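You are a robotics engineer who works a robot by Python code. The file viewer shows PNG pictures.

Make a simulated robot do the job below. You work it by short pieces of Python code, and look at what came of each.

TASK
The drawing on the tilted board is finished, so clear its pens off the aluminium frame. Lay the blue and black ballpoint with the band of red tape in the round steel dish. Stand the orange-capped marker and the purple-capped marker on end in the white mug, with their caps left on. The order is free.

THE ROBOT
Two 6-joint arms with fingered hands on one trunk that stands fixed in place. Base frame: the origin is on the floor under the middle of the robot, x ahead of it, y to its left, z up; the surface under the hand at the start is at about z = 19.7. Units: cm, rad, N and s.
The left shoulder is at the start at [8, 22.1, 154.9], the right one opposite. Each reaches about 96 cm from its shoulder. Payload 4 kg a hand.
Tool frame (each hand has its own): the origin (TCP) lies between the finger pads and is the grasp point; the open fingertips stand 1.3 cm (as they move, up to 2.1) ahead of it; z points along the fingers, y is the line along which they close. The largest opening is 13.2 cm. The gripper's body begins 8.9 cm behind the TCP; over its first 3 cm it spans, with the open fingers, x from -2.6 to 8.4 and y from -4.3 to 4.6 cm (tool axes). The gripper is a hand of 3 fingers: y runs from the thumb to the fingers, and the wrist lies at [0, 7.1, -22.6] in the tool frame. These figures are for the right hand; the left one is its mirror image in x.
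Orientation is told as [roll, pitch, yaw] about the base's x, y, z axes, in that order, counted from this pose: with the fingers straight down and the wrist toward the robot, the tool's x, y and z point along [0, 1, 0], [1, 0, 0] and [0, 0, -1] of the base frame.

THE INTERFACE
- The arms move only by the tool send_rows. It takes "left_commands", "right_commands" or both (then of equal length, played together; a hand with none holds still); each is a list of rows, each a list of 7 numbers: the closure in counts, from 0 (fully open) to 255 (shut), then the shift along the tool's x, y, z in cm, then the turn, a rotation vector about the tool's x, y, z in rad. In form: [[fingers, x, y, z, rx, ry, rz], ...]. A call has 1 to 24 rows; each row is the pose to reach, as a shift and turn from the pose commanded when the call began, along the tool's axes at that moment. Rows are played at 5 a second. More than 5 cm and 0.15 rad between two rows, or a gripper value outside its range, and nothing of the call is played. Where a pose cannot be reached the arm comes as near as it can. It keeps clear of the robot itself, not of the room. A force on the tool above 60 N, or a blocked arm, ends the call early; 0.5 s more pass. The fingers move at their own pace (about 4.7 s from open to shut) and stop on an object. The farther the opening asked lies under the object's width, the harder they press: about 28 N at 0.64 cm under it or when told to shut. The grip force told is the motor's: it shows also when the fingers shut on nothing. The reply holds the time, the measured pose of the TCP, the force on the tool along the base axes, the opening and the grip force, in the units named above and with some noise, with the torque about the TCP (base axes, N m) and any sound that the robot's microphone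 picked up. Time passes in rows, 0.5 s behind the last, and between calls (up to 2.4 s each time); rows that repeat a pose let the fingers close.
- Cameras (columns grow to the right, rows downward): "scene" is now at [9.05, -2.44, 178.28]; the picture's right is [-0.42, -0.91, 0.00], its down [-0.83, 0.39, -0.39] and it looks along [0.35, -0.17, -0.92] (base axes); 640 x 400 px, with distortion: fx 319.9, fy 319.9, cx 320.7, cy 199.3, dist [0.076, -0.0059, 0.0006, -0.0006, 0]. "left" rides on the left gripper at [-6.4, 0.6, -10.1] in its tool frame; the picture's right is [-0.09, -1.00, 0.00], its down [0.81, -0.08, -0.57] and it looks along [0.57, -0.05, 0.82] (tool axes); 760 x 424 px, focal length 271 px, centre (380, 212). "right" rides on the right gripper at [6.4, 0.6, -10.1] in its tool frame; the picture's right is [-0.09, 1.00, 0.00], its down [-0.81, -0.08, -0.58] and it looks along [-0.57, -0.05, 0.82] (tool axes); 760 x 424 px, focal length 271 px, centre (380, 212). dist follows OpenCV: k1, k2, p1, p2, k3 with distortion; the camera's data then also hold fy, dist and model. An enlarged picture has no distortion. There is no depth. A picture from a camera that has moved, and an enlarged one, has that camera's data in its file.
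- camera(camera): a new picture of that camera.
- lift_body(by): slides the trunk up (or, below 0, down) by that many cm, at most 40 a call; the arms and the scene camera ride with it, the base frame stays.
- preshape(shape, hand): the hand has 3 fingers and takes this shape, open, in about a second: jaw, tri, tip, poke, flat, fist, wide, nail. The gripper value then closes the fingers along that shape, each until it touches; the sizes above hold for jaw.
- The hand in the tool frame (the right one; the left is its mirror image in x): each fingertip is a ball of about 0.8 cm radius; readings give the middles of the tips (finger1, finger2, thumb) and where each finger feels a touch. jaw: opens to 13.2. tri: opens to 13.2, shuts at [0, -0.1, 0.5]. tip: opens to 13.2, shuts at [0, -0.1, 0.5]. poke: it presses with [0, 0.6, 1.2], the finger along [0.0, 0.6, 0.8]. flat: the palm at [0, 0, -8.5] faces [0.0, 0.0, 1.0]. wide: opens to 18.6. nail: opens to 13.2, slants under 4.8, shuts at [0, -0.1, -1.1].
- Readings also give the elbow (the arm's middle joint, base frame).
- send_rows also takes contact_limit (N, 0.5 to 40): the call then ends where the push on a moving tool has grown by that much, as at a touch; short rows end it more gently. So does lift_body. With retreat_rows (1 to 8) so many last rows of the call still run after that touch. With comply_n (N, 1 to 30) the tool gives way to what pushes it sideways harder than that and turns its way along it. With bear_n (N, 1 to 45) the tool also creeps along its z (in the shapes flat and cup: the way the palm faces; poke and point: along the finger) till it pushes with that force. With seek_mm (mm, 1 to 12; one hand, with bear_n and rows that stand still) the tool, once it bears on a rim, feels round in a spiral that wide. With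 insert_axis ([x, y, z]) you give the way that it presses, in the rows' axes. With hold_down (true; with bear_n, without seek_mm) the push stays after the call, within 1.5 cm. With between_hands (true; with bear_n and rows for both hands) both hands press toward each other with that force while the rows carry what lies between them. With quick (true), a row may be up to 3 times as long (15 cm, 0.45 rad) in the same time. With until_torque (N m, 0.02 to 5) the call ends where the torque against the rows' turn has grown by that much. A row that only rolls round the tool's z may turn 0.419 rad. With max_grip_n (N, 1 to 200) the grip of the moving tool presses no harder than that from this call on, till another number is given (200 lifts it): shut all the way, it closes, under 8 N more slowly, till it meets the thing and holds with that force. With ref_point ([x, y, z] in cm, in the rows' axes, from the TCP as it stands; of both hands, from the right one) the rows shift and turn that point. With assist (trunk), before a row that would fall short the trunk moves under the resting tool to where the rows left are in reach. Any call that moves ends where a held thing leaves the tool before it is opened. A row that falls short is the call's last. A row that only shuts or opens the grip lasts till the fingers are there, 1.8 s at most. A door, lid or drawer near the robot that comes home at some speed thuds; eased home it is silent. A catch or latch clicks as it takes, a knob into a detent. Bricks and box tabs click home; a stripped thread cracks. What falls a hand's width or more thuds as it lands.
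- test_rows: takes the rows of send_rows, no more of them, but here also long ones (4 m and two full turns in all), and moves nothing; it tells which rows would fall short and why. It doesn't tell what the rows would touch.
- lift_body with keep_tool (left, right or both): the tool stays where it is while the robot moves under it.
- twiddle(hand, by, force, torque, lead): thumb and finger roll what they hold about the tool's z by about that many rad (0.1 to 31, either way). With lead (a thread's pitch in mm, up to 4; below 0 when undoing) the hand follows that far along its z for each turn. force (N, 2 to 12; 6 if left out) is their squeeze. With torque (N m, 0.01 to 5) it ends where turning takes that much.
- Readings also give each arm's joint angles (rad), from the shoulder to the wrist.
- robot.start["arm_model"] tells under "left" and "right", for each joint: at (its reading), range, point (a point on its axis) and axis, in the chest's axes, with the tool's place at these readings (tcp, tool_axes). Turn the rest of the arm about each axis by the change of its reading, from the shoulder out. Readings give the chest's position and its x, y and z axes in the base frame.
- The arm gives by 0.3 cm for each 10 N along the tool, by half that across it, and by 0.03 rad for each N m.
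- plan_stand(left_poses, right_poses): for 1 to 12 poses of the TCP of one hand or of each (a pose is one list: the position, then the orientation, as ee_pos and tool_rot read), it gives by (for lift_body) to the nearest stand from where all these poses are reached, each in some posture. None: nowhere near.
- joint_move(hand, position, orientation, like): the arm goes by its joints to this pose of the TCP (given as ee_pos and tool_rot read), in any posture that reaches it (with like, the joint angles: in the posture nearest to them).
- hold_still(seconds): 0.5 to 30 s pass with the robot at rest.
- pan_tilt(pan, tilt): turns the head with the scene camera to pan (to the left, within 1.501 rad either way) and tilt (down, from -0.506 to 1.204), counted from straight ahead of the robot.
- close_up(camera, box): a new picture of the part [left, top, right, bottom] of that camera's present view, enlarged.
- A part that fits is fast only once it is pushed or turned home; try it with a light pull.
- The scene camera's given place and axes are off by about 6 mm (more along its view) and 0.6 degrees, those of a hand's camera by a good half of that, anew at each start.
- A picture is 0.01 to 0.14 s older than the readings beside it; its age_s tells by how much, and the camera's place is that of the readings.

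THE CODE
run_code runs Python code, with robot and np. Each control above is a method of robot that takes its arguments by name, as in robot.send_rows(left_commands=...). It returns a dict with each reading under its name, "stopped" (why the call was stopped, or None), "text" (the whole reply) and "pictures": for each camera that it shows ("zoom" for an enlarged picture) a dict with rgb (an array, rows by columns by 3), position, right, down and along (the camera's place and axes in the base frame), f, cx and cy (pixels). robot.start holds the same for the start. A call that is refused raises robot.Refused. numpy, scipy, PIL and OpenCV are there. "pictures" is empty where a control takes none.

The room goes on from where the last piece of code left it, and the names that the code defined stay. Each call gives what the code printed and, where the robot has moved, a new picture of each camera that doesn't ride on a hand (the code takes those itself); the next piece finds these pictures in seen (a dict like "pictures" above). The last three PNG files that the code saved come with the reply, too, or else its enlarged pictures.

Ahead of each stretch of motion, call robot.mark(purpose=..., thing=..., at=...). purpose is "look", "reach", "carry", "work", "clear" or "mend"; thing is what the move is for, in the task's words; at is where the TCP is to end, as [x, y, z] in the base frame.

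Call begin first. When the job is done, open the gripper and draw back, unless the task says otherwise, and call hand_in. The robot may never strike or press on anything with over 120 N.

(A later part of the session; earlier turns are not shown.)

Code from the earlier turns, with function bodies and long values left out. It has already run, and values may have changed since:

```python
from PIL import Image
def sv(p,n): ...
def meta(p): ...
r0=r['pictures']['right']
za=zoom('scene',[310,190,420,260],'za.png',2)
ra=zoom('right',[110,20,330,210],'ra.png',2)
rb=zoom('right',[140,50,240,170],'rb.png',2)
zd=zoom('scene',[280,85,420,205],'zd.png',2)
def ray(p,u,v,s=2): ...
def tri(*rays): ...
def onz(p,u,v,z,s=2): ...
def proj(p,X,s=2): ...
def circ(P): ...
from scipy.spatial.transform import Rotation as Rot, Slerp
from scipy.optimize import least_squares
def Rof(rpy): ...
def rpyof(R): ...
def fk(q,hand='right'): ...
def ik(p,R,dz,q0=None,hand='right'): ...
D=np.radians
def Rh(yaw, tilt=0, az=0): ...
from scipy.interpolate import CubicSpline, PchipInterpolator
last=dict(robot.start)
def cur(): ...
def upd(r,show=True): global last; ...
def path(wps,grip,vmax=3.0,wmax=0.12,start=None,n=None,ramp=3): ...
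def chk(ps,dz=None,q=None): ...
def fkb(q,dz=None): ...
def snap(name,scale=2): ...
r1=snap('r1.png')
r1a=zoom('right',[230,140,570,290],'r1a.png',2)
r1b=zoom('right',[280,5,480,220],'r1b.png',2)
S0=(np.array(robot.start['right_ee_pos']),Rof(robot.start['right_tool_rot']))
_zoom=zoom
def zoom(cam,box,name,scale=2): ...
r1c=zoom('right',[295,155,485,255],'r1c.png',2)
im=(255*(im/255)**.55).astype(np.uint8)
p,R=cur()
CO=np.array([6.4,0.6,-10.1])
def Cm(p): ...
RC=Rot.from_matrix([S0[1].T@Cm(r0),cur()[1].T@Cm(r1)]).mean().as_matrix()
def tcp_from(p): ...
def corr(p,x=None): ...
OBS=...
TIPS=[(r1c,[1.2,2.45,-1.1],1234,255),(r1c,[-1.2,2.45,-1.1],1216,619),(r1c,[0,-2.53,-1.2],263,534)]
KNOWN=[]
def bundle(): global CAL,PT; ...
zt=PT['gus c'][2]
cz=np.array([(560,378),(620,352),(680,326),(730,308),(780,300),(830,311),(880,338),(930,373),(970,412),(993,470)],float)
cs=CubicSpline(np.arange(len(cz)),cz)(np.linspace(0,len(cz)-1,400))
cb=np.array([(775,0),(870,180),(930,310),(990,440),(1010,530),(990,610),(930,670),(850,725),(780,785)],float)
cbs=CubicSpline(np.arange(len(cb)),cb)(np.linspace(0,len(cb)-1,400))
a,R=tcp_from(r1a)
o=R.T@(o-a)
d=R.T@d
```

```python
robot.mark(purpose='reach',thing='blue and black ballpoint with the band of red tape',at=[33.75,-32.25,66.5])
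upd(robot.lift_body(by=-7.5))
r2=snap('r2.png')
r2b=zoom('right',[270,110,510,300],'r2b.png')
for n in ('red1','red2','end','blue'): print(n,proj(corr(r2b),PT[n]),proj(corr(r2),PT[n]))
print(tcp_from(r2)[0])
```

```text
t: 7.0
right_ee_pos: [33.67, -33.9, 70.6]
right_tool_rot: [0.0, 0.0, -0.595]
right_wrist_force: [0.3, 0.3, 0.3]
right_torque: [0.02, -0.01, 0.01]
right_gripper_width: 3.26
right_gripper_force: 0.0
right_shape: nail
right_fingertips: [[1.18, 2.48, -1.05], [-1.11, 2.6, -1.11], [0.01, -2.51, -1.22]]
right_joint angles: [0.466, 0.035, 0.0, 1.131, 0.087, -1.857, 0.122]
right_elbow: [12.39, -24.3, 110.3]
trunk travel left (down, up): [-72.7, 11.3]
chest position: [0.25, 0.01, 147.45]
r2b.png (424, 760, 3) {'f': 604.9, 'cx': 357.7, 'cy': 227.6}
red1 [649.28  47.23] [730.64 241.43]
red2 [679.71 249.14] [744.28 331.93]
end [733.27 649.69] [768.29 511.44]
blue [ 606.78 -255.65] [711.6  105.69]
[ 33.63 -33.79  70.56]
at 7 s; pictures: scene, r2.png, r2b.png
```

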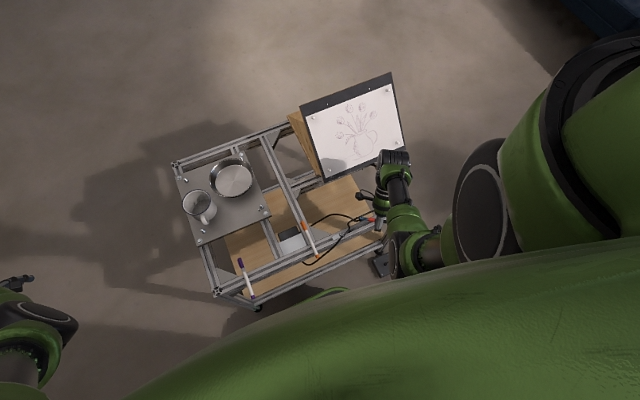

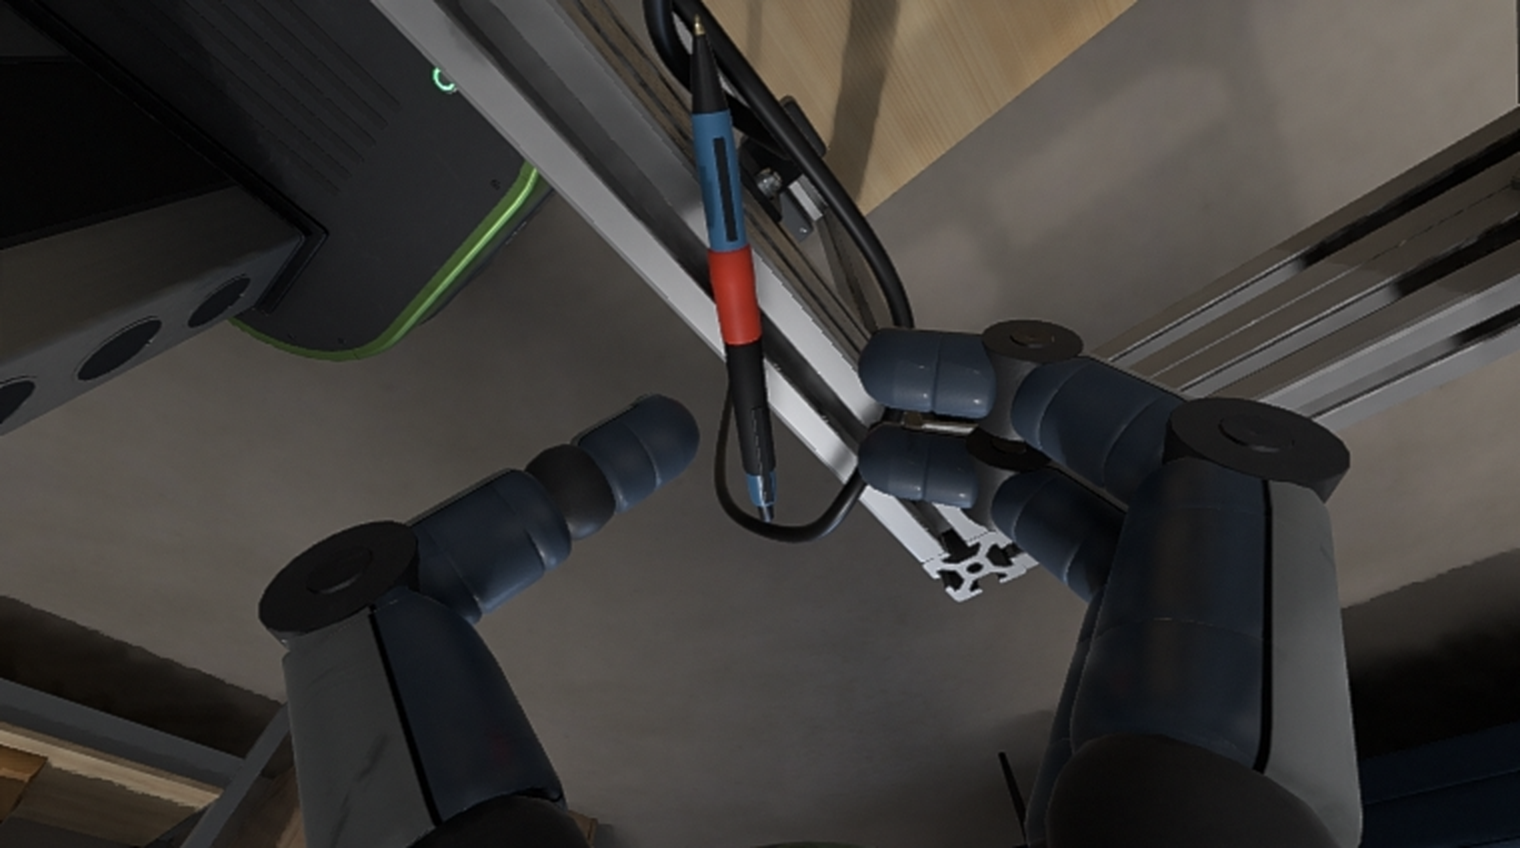

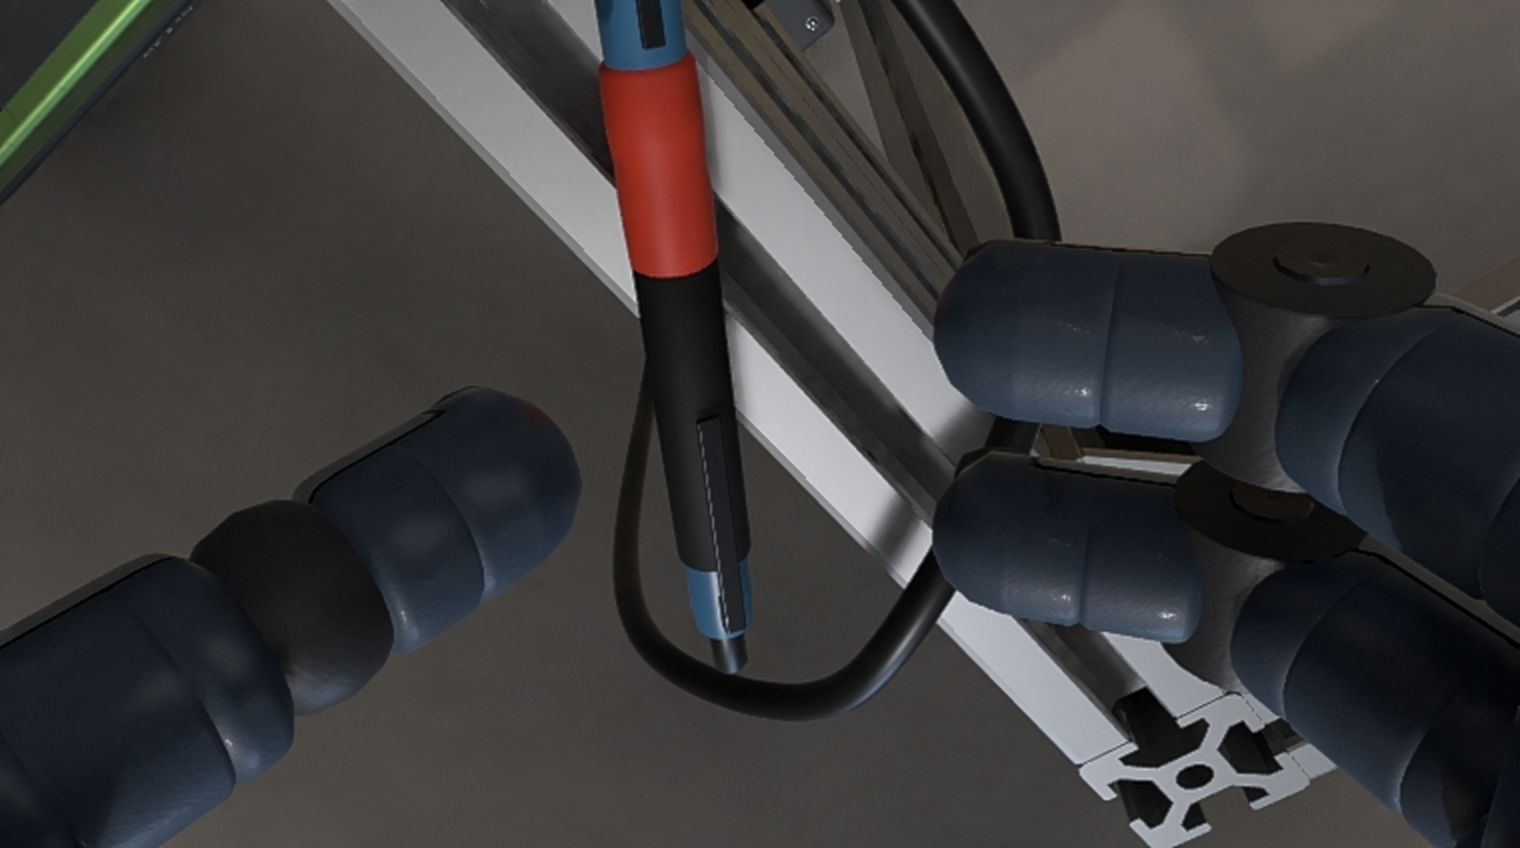

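```python
OBS['tip'].append((r2,698,16));OBS['end'].append((r2b,731,660));OBS['post']=[(za,1081,251),(r2b,1194,776)]
bundle()
zt=PT['post'][2]
for uv in [(330,0),(635,312),(738,415),(1082,765),(720,95),(940,325)]: print('rail',onz(corr(r2b),*uv,zt))
A_=onz(corr(r2b),642,30,zt+.65);B_=onz(corr(r2b),712,540,zt+.65);u=(A_-B_)/np.linalg.norm(A_-B_);print(A_,B_,np.degrees(np.arctan2(u[1],u[0])))
G=B_+u*(33.75-B_[0])/u[0];print('G',G)
yaw=np.degrees(np.arctan2(u[1],u[0]))-90
rows,ps=path([([G[0],G[1],zt+1.5],Rh(yaw))],205,vmax=1.2,ramp=2)
print(len(rows))
upd(robot.send_rows(right_commands=rows))
r3=snap('r3.png');r3b=zoom('right',[270,110,510,300],'r3b.png');print(tcp_from(r3)[0])
```

```text
hand [-0.33  0.06 -0.18] [ 0.07 -0.06  0.24] scene [-0.71  0.35  0.33] [-0.44 -0.15  0.09] rms 0.53 max 2.1
tip [ 36.93 -27.4   67.52]
end [ 29.25 -38.92  67.38]
red1 [ 34.41 -31.17  67.54]
red2 [ 33.1  -33.2   67.55]
blue [ 36.   -28.77  67.53]
gus a [ 34.98 -39.41  66.8 ]
gus c [ 34.87 -45.06  66.82]
gus b [ 40.52 -45.1   66.59]
dot [ 67.19 -31.1   90.18]
box [ 26.93 -45.26  19.07]
post [ 33.32 -46.54  67.  ]
rail [ 31.96 -28.61  67.  ]
rail [ 31.94 -33.67  67.  ]
rail [ 31.96 -35.75  67.  ]
rail [ 31.97 -45.04  67.  ]
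rail [ 34.59 -32.19  67.  ]
rail [ 34.86 -36.35  67.  ]
[ 34.54 -30.94  67.65] [ 30.62 -36.8   67.65] 56.2341653397557
G [ 33.75 -32.12  67.65]
4
t: 8.4
right_ee_pos: [33.86, -31.8, 68.4]
right_tool_rot: [-0.004, -0.001, -0.584]
right_wrist_force: [-0.5, 0.3, -0.4]
right_torque: [-0.02, -0.03, 0.0]
right_gripper_width: 2.55
right_gripper_force: 0.1
right_shape: nail
right_fingertips: [[1.19, 2.15, -1.07], [-1.25, 2.09, -1.08], [0.01, -2.26, -1.21]]
right_joint angles: [0.412, 0.054, 0.0, 1.035, 0.113, -1.777, 0.159]
right_elbow: [13.36, -24.34, 110.11]
right joints allow a turn about the tool's z of: [2.618, -3.142]
trunk travel left (down, up): [-72.7, 11.3]
chest position: [0.25, -0.0, 147.46]
r3b.png (424, 760, 3) {'f': 604.9, 'cx': 357.7, 'cy': 227.6}
[ 33.75 -31.85  68.48]
at 8 s; pictures: scene, r3.png, r3b.png
```

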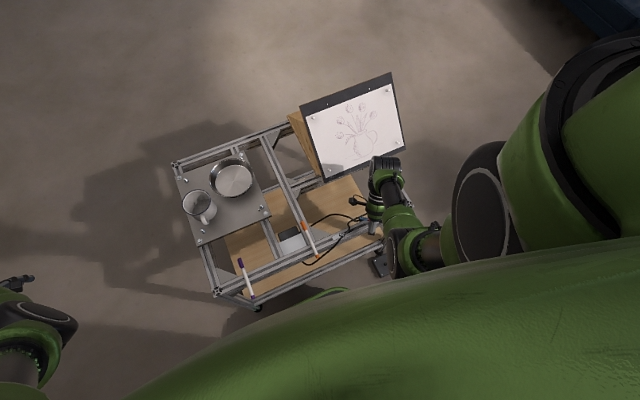

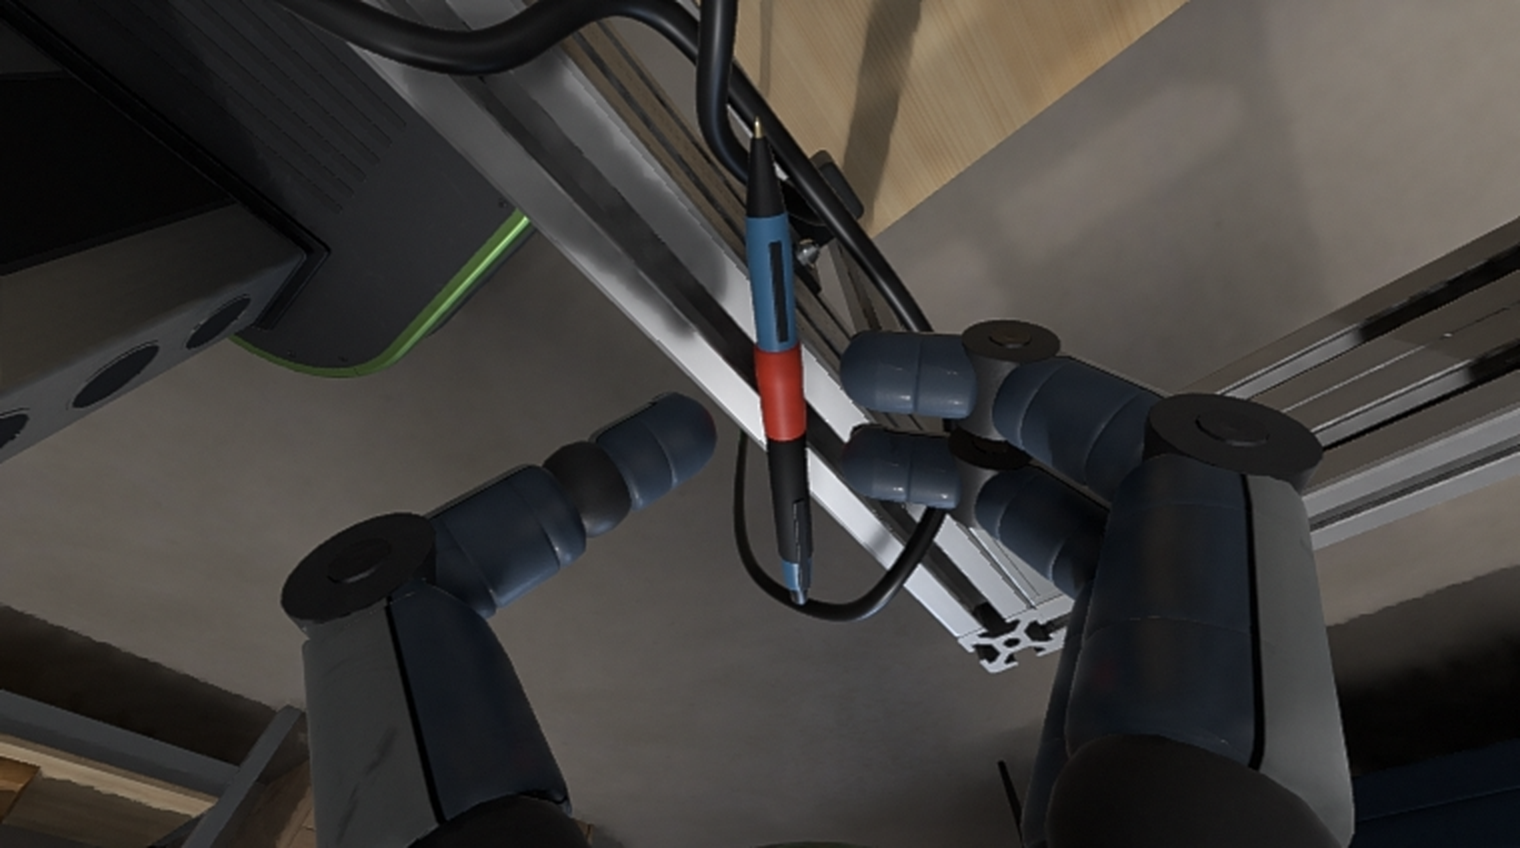

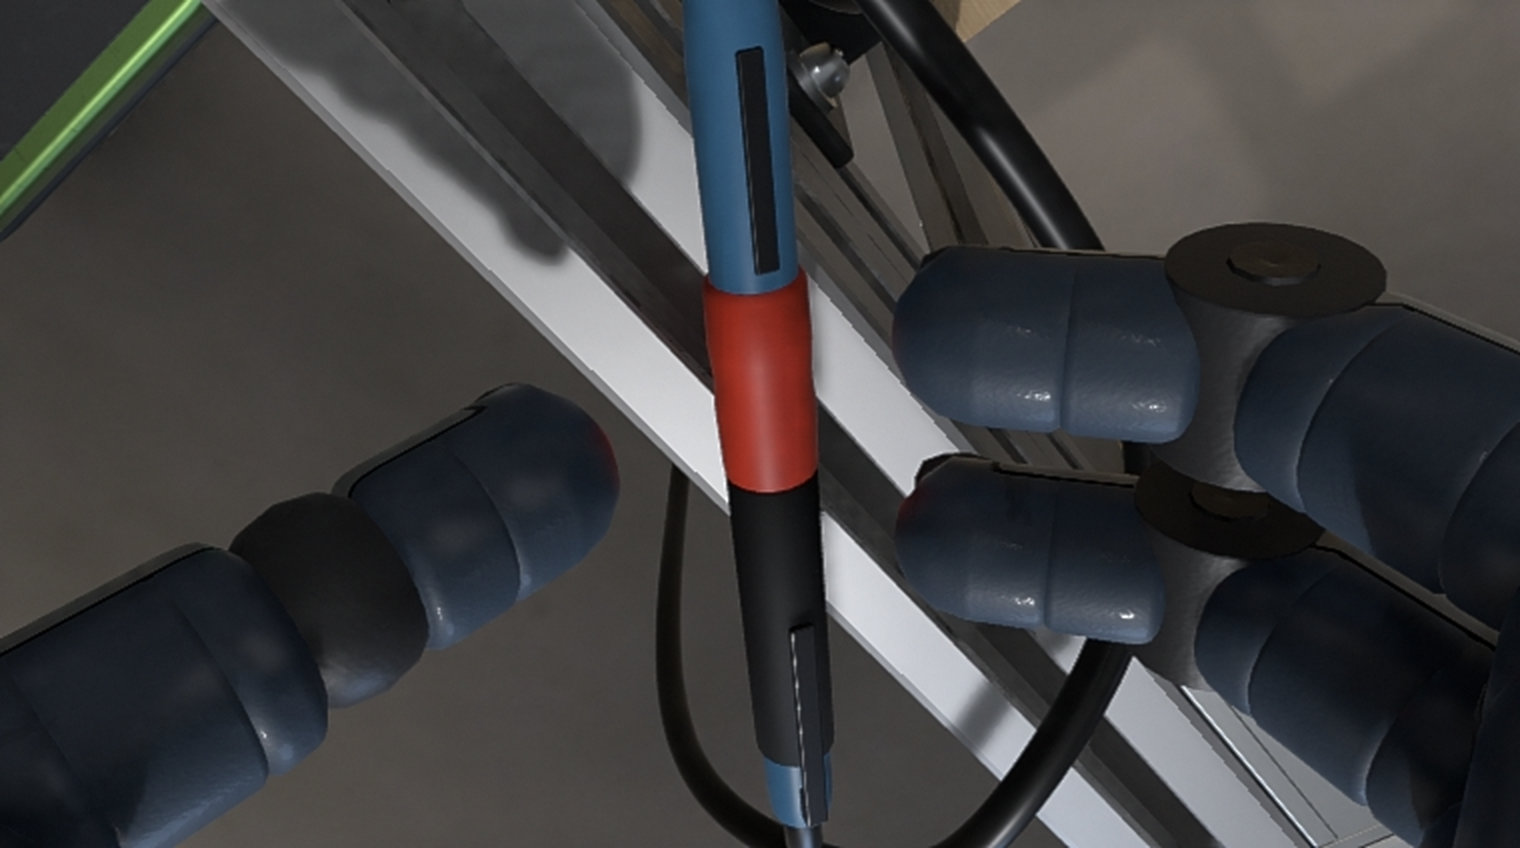

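```python
a,R=tcp_from(r3b)
A_=onz(corr(r3b),735,30,67.55);B_=onz(corr(r3b),794,730,67.55)
At=R.T@(A_-a);Bt=R.T@(B_-a);print(At,Bt)
y0=np.interp(0,[Bt[0],At[0]],[Bt[1],At[1]])+0.05;print(y0)
rows=[[213,-0.15*min(1,(i+1)/2),y0*min(1,(i+1)/2),float(z),0,0,0] for i,z in enumerate([.25,.55,.85,1.1,1.3]+list(np.arange(1.42,2.4,.1)))]
upd(robot.send_rows(right_commands=rows,contact_limit=2))
r4b=zoom('right',[290,140,490,280],'r4b.png');print(tcp_from(r4b)[0])
```

```text
[3.33 0.16 0.93] [-5.96  0.15  0.94]
0.20266659499089912
t: 10.7
right_ee_pos: [33.81, -32.29, 66.91]
right_tool_rot: [-0.002, -0.001, -0.584]
right_wrist_force: [-0.2, 0.1, -0.1]
right_torque: [-0.03, 0.0, -0.06]
right_gripper_width: 2.16
right_gripper_force: 0.1
right_shape: nail
right_fingertips: [[1.19, 1.82, -0.98], [-1.2, 1.9, -0.98], [-0.01, -2.01, -1.22]]
right_joint angles: [0.421, 0.094, 0.0, 0.93, 0.106, -1.716, 0.143]
right_elbow: [14.95, -24.94, 110.52]
right joints allow a turn about the tool's z of: [2.618, -3.142]
trunk travel left (down, up): [-72.7, 11.3]
chest position: [0.27, -0.0, 147.45]
stopped in row 9 (right hand): the force on the tool changed by as much as was asked; the commanded pose now lies on the row's line, as far along as the tool got
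r4b.png (424, 760, 3) {'f': 820.9, 'cx': 349.7, 'cy': 218.1}
[ 33.89 -32.26  66.81]
at 11 s; pictures: scene, r4b.png
```

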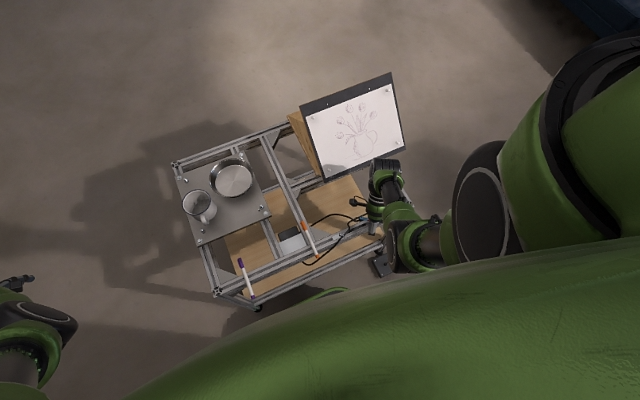

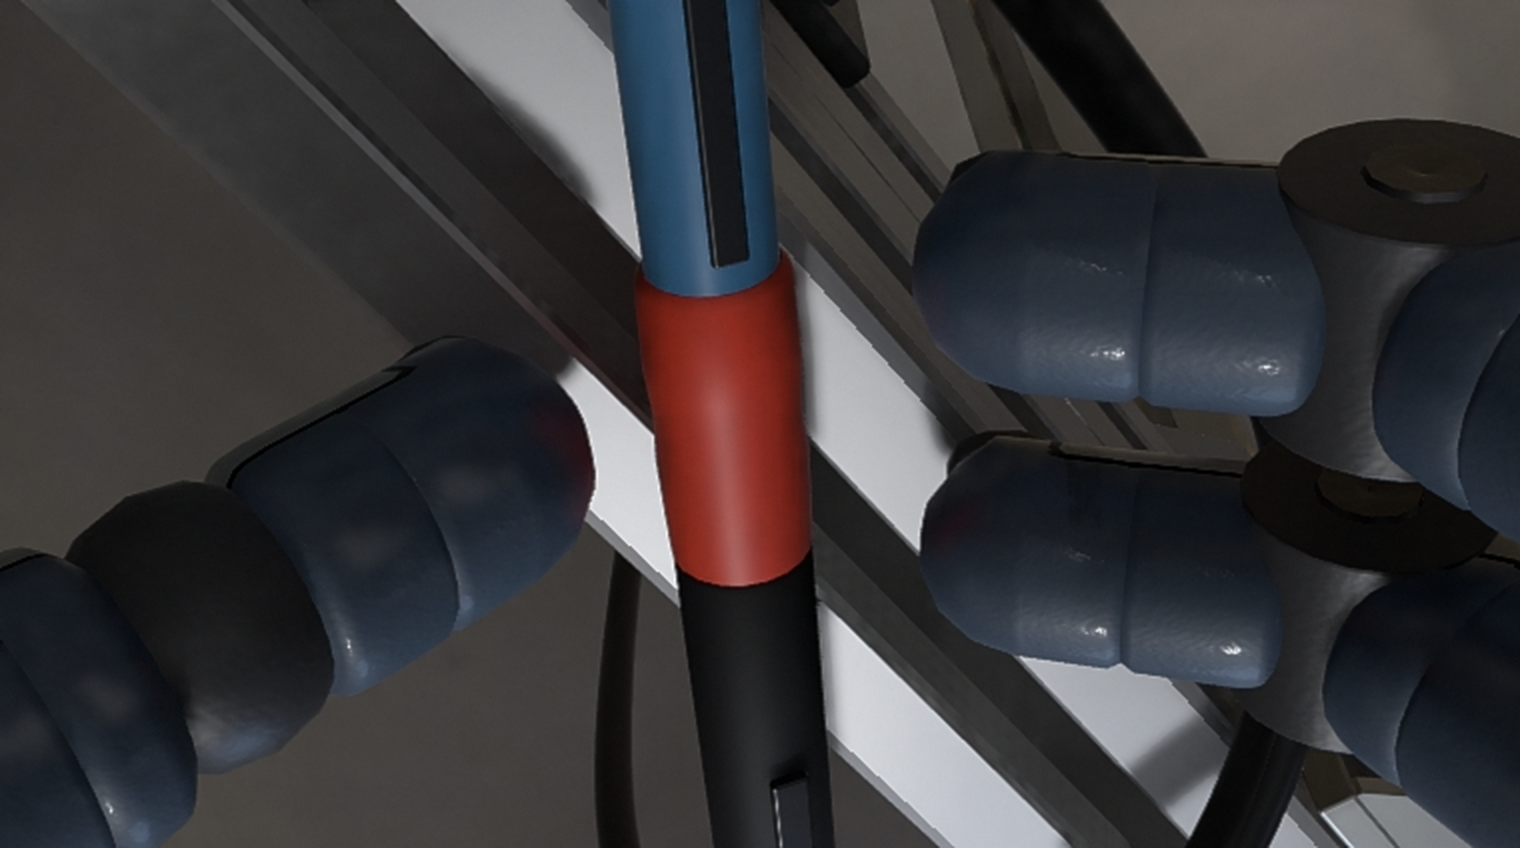

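```python
upd(robot.send_rows(right_commands=[[255,0,-0.12,0,0,0,0]]*4,max_grip_n=5,bear_n=2))
r5b=zoom('right',[290,140,490,280],'r5b.png');print(tcp_from(r5b)[0])
```

```text
t: 12.1
right_ee_pos: [33.69, -32.13, 66.87]
right_tool_rot: [-0.002, -0.001, -0.584]
right_wrist_force: [0.4, -0.6, 1.3]
right_mean force: [0.16, -0.09, 1.18]
right_torque: [-0.01, 0.0, -0.01]
right_gripper_width: 0.62
right_gripper_force: 5.0
right_shape: nail
right_fingertips: [[1.19, 0.94, -1.06], [-1.26, 0.94, -1.09], [0.0, -1.14, -1.3]]
right_touch: [[0.98, 0.42, -0.75], [-1.08, 0.38, -0.77], [-0.06, -0.47, -0.84]]
right_joint angles: [0.419, 0.091, 0.0, 0.935, 0.108, -1.716, 0.145]
right_elbow: [14.77, -25.05, 110.6]
right joints allow a turn about the tool's z of: [2.618, -3.142]
trunk travel left (down, up): [-72.7, 11.3]
chest position: [0.24, 0.02, 147.46]
r5b.png (424, 760, 3) {'f': 820.9, 'cx': 349.7, 'cy': 218.1}
[ 33.79 -32.07  66.83]
at 12 s; pictures: scene, r5b.png
```

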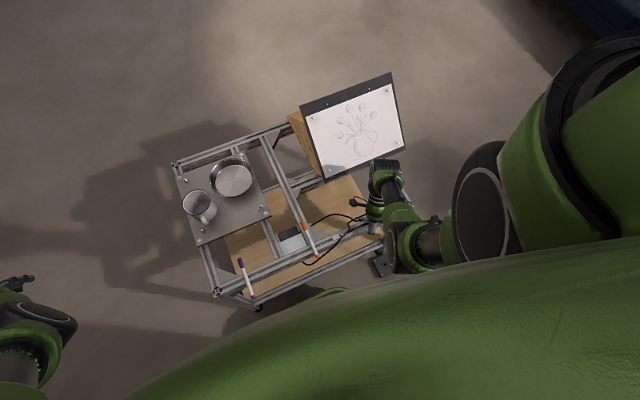

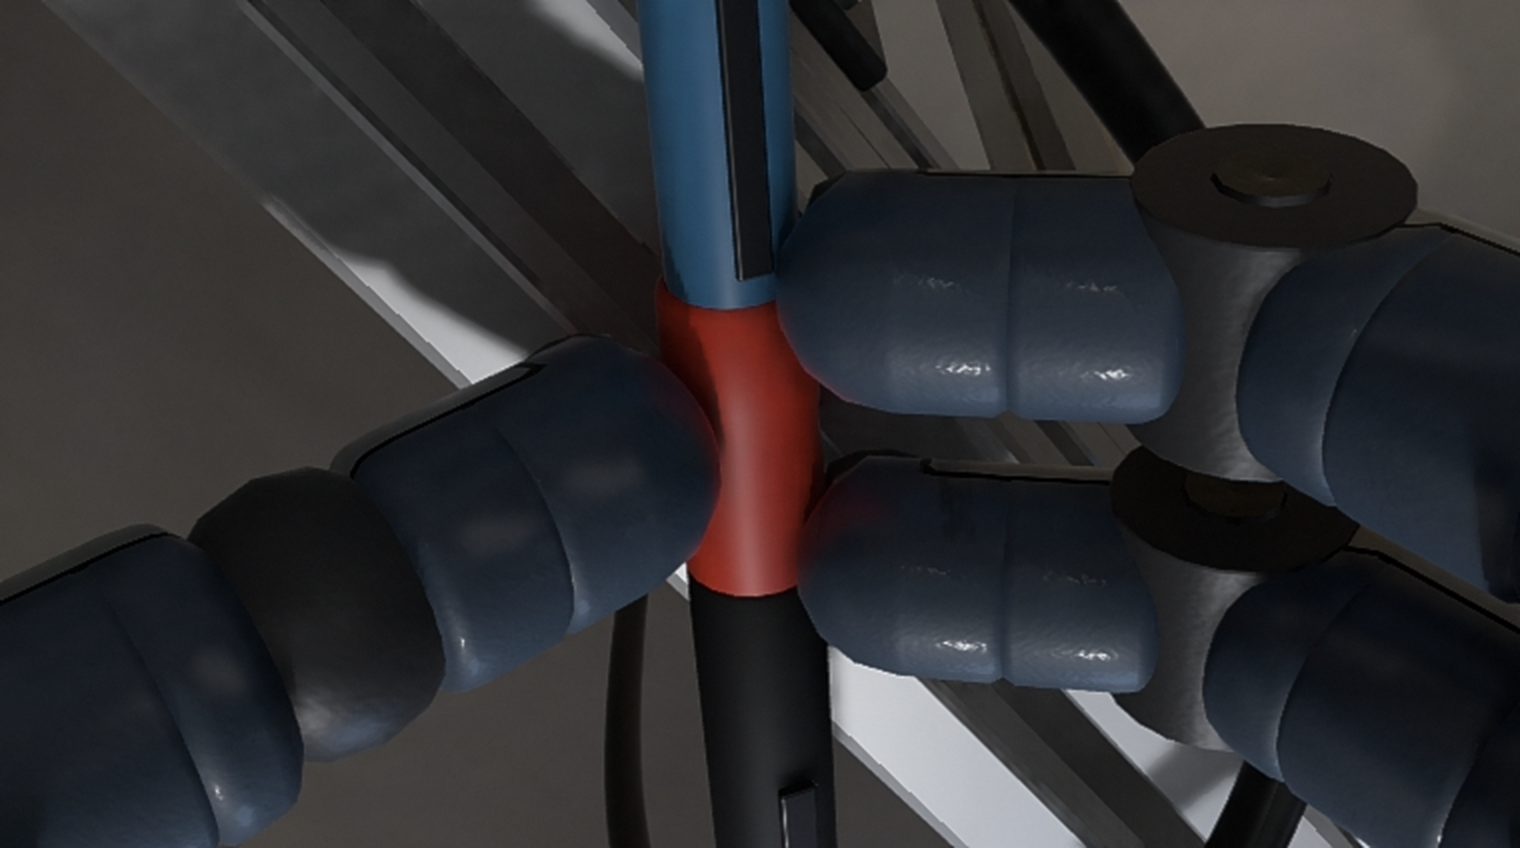

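```python
robot.mark(purpose='carry',thing='blue and black ballpoint with the band of red tape',at=[67.5,4.5,68.8])
upd(robot.send_rows(right_commands=[[255,0,0,-0.2,0,0,0],[255,0,0,-0.5,0,0,0]]))
r6b=zoom('right',[290,140,490,280],'r6b.png');print(tcp_from(r6b)[0])
```

```text
t: 13.1
right_ee_pos: [33.81, -32.21, 67.4]
right_tool_rot: [-0.004, -0.001, -0.584]
right_wrist_force: [0.2, -0.4, 0.6]
right_torque: [0.02, 0.0, 0.01]
right_gripper_width: 0.37
right_gripper_force: 5.4
right_shape: nail
right_fingertips: [[1.18, 0.9, -1.1], [-1.17, 0.95, -1.12], [0.05, -0.91, -1.26]]
right_touch: [[0.83, 0.32, -0.43], [-1.08, 0.32, -0.4], [0.15, -0.59, -0.37]]
right_joint angles: [0.419, 0.079, 0.0, 0.969, 0.108, -1.737, 0.147]
right_elbow: [14.06, -24.97, 110.54]
right joints allow a turn about the tool's z of: [2.618, -3.142]
trunk travel left (down, up): [-72.7, 11.3]
chest position: [0.25, 0.01, 147.46]
r6b.png (424, 760, 3) {'f': 820.9, 'cx': 349.7, 'cy': 218.1}
[ 33.84 -32.03  67.49]
at 13 s; pictures: scene, r6b.png
```

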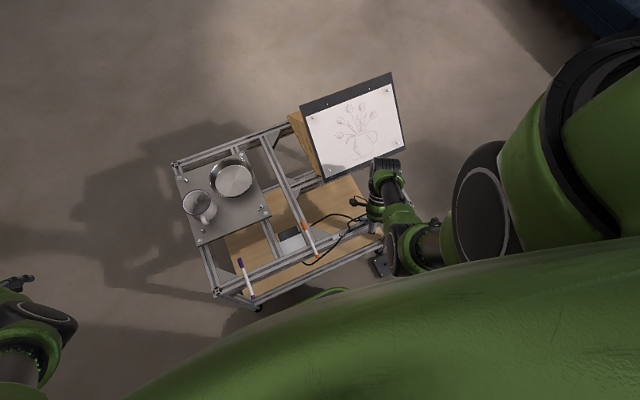

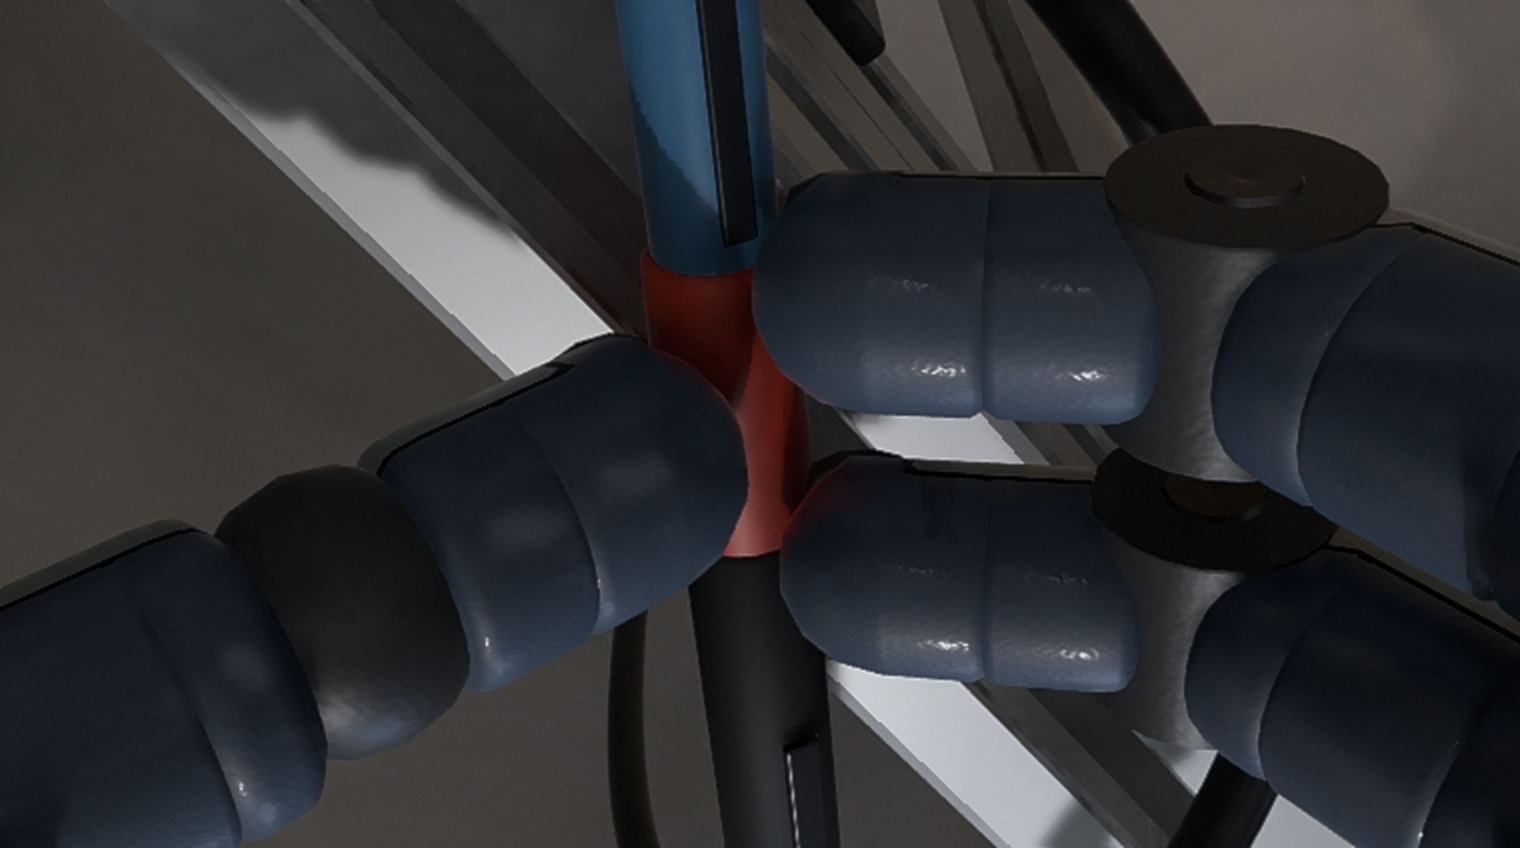

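```python
robot.mark(purpose='mend',thing='blue and black ballpoint with the band of red tape',at=[33.8,-32.1,66.6])
upd(robot.send_rows(right_commands=[[218,0,0,0,0,0,0],[218,0,0,0.25,0,0,0],[218,0,0,0.5,0,0,0]]),False)
upd(robot.send_rows(right_commands=[[218,0,0,0,0,0,0]]*6,bear_n=3.5))
r7b=zoom('right',[290,140,490,280],'r7b.png');print(tcp_from(r7b)[0])
```

```text
t: 16.5
right_ee_pos: [33.91, -32.2, 66.82]
right_tool_rot: [-0.002, 0.001, -0.584]
right_wrist_force: [1.0, 0.3, 3.9]
right_mean force: [-0.3, 0.28, 3.86]
right_torque: [0.04, 0.05, 0.0]
right_gripper_width: 1.89
right_gripper_force: 0.0
right_shape: nail
right_fingertips: [[1.2, 1.67, -1.15], [-1.18, 1.68, -1.1], [0.03, -1.89, -1.1]]
right_touch: [-, -, [0.12, -1.68, -0.11]]
right_joint angles: [0.417, 0.096, 0.0, 0.927, 0.108, -1.716, 0.147]
right_elbow: [14.84, -25.38, 110.42]
right joints allow a turn about the tool's z of: [2.618, -3.142]
trunk travel left (down, up): [-72.7, 11.3]
chest position: [0.22, -0.0, 147.46]
r7b.png (424, 760, 3) {'f': 820.9, 'cx': 349.7, 'cy': 218.1}
[ 33.8  -32.18  67.07]
at 17 s; pictures: scene, r7b.png
```

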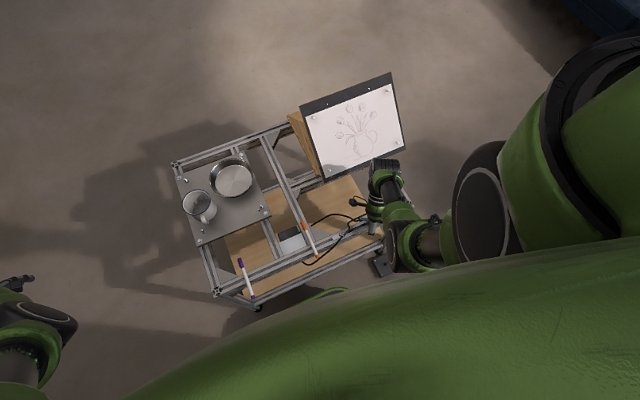

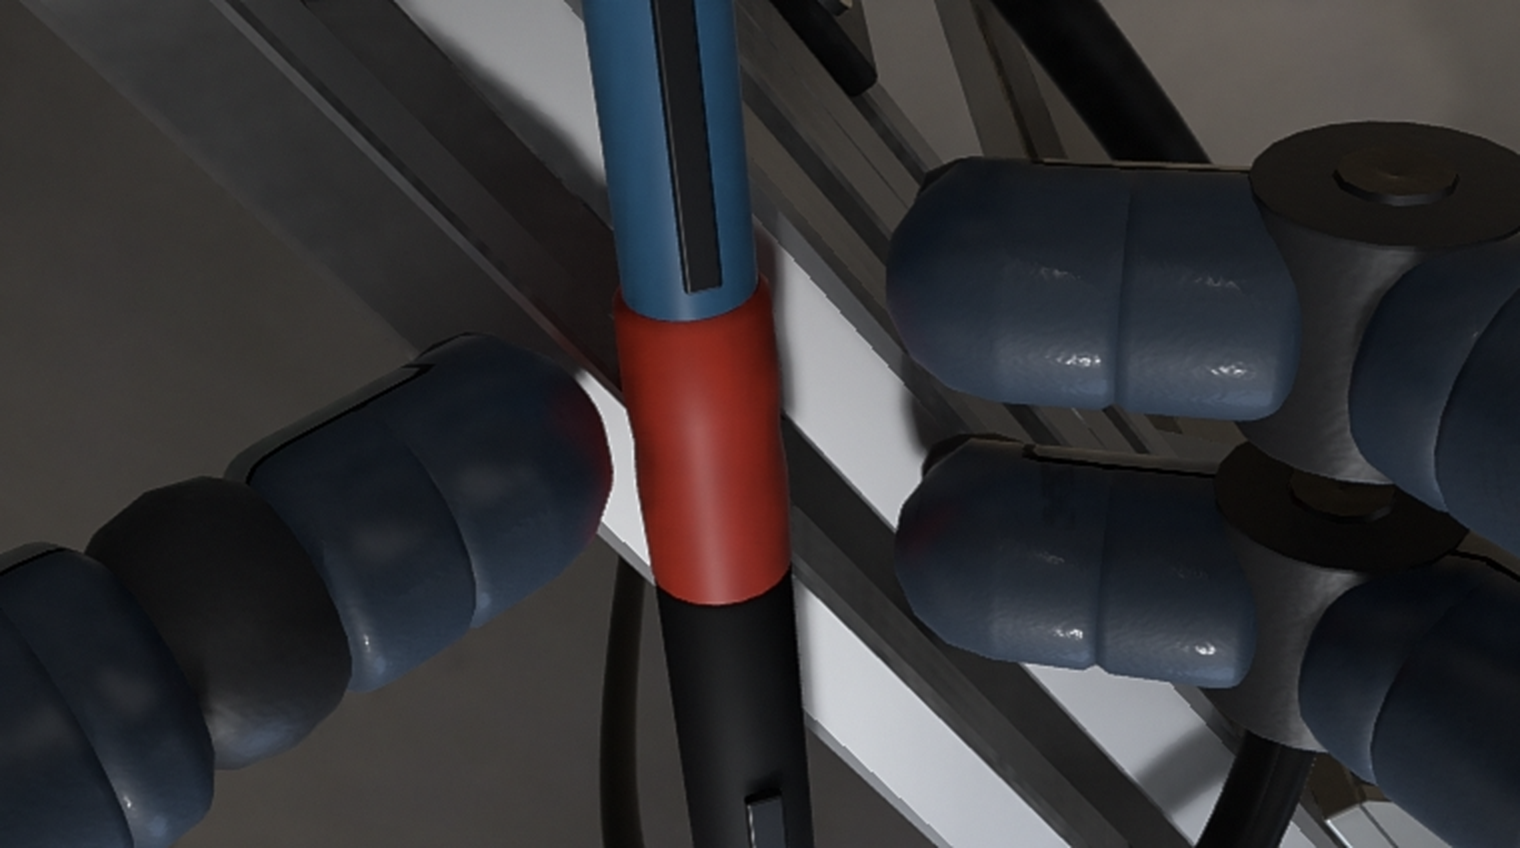

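```python
rows=[[218,0,-0.17,0,0.045,0,0]]+[[218,0,-0.33,0.03,0.09,0,0]]*4
upd(robot.send_rows(right_commands=rows,bear_n=4))
upd(robot.send_rows(right_commands=[[255,0,0,0,0,0,0]]*3,max_grip_n=5,bear_n=4))
r8b=zoom('right',[290,140,490,280],'r8b.png');print(tcp_from(r8b)[0])
```

```text
t: 18.1
right_ee_pos: [33.37, -31.97, 66.8]
right_tool_rot: [-0.002, 0.088, -0.587]
right_wrist_force: [0.1, -1.0, 2.8]
right_mean force: [0.68, -0.57, 3.46]
right_torque: [-0.01, -0.02, 0.04]
right_gripper_width: 2.0
right_gripper_force: 0.0
right_shape: nail
right_fingertips: [[1.2, 1.67, -1.15], [-1.18, 1.68, -1.1], [0.03, -1.89, -1.1]]
right_touch: [-, [-1.17, 1.82, -0.39], -]
right_joint angles: [0.426, 0.169, 0.0, 0.803, 0.115, -1.749, 0.134]
right_elbow: [17.1, -26.39, 111.16]
right joints allow a turn about the tool's z of: [2.793, -3.142]
trunk travel left (down, up): [-72.7, 11.3]
chest position: [0.26, 0.01, 147.46]
t: 20.1
right_ee_pos: [33.53, -31.94, 66.72]
right_tool_rot: [-0.001, 0.092, -0.586]
right_wrist_force: [-0.8, -1.0, 5.4]
right_mean force: [-0.79, -0.96, 4.53]
right_torque: [-0.03, 0.0, 0.0]
right_gripper_width: 0.72
right_gripper_force: 4.7
right_shape: nail
right_fingertips: [[1.17, 1.05, -1.03], [-1.21, 1.24, -1.24], [-0.01, -1.18, -1.2]]
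right_touch: [[0.86, 0.67, -0.84], [-1.17, 0.77, -0.77], [-0.02, -0.55, -0.79]]
right_joint angles: [0.426, 0.175, 0.0, 0.791, 0.115, -1.745, 0.133]
right_elbow: [17.35, -26.29, 111.22]
right joints allow a turn about the tool's z of: [2.793, -3.142]
trunk travel left (down, up): [-72.7, 11.3]
chest position: [0.22, 0.02, 147.46]
r8b.png (424, 760, 3) {'f': 820.9, 'cx': 349.7, 'cy': 218.1}
[ 33.67 -31.82  66.84]
at 20 s; pictures: scene, r8b.png
```

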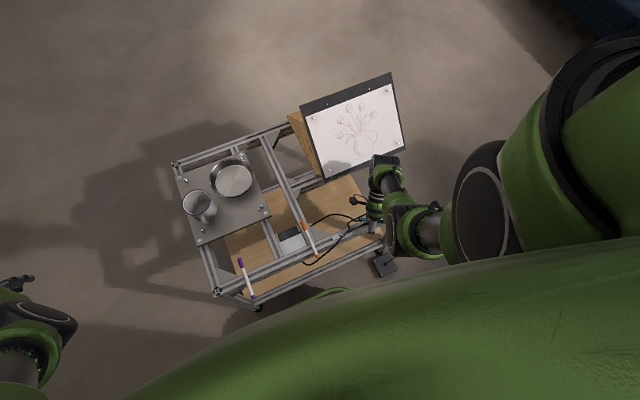

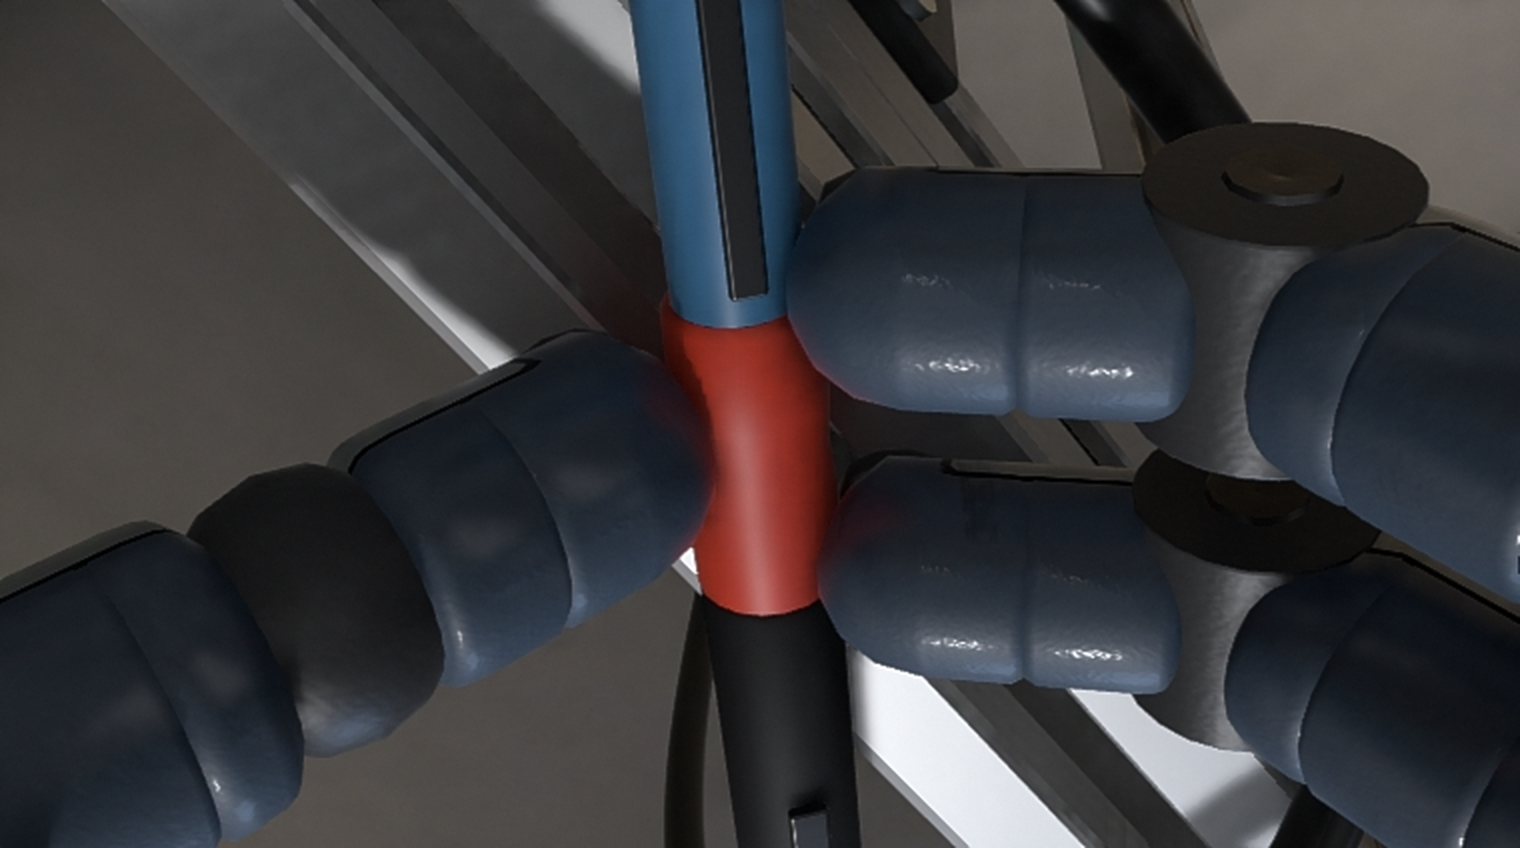

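```python
robot.mark(purpose='carry',thing='blue and black ballpoint with the band of red tape',at=[67.5,4.5,68.8])
up=cur()[1].T@np.array([0,0,1.])
upd(robot.send_rows(right_commands=[[255,*map(float,up*h),0,0,0] for h in (0.3,0.65)]))
r9b=zoom('right',[290,140,490,280],'r9b.png');print(tcp_from(r9b)[0])
```

```text
t: 21.0
right_ee_pos: [33.45, -31.85, 67.24]
right_tool_rot: [0.0, 0.089, -0.587]
right_wrist_force: [0.7, -0.7, 0.8]
right_torque: [-0.01, 0.02, -0.03]
right_gripper_width: 0.48
right_gripper_force: 5.2
right_shape: nail
right_fingertips: [[1.21, 0.86, -1.09], [-1.2, 1.0, -1.22], [-0.01, -0.95, -1.3]]
right_touch: [[0.7, 0.37, -0.38], [-1.44, 0.42, -0.32], [0.28, -0.5, -0.61]]
right_joint angles: [0.424, 0.152, 0.0, 0.845, 0.117, -1.775, 0.138]
right_elbow: [16.3, -26.12, 111.04]
right joints allow a turn about the tool's z of: [2.793, -3.142]
trunk travel left (down, up): [-72.7, 11.3]
chest position: [0.25, 0.01, 147.46]
r9b.png (424, 760, 3) {'f': 820.9, 'cx': 349.7, 'cy': 218.1}
[ 33.44 -31.8   67.17]
at 21 s; pictures: scene, r9b.png
```

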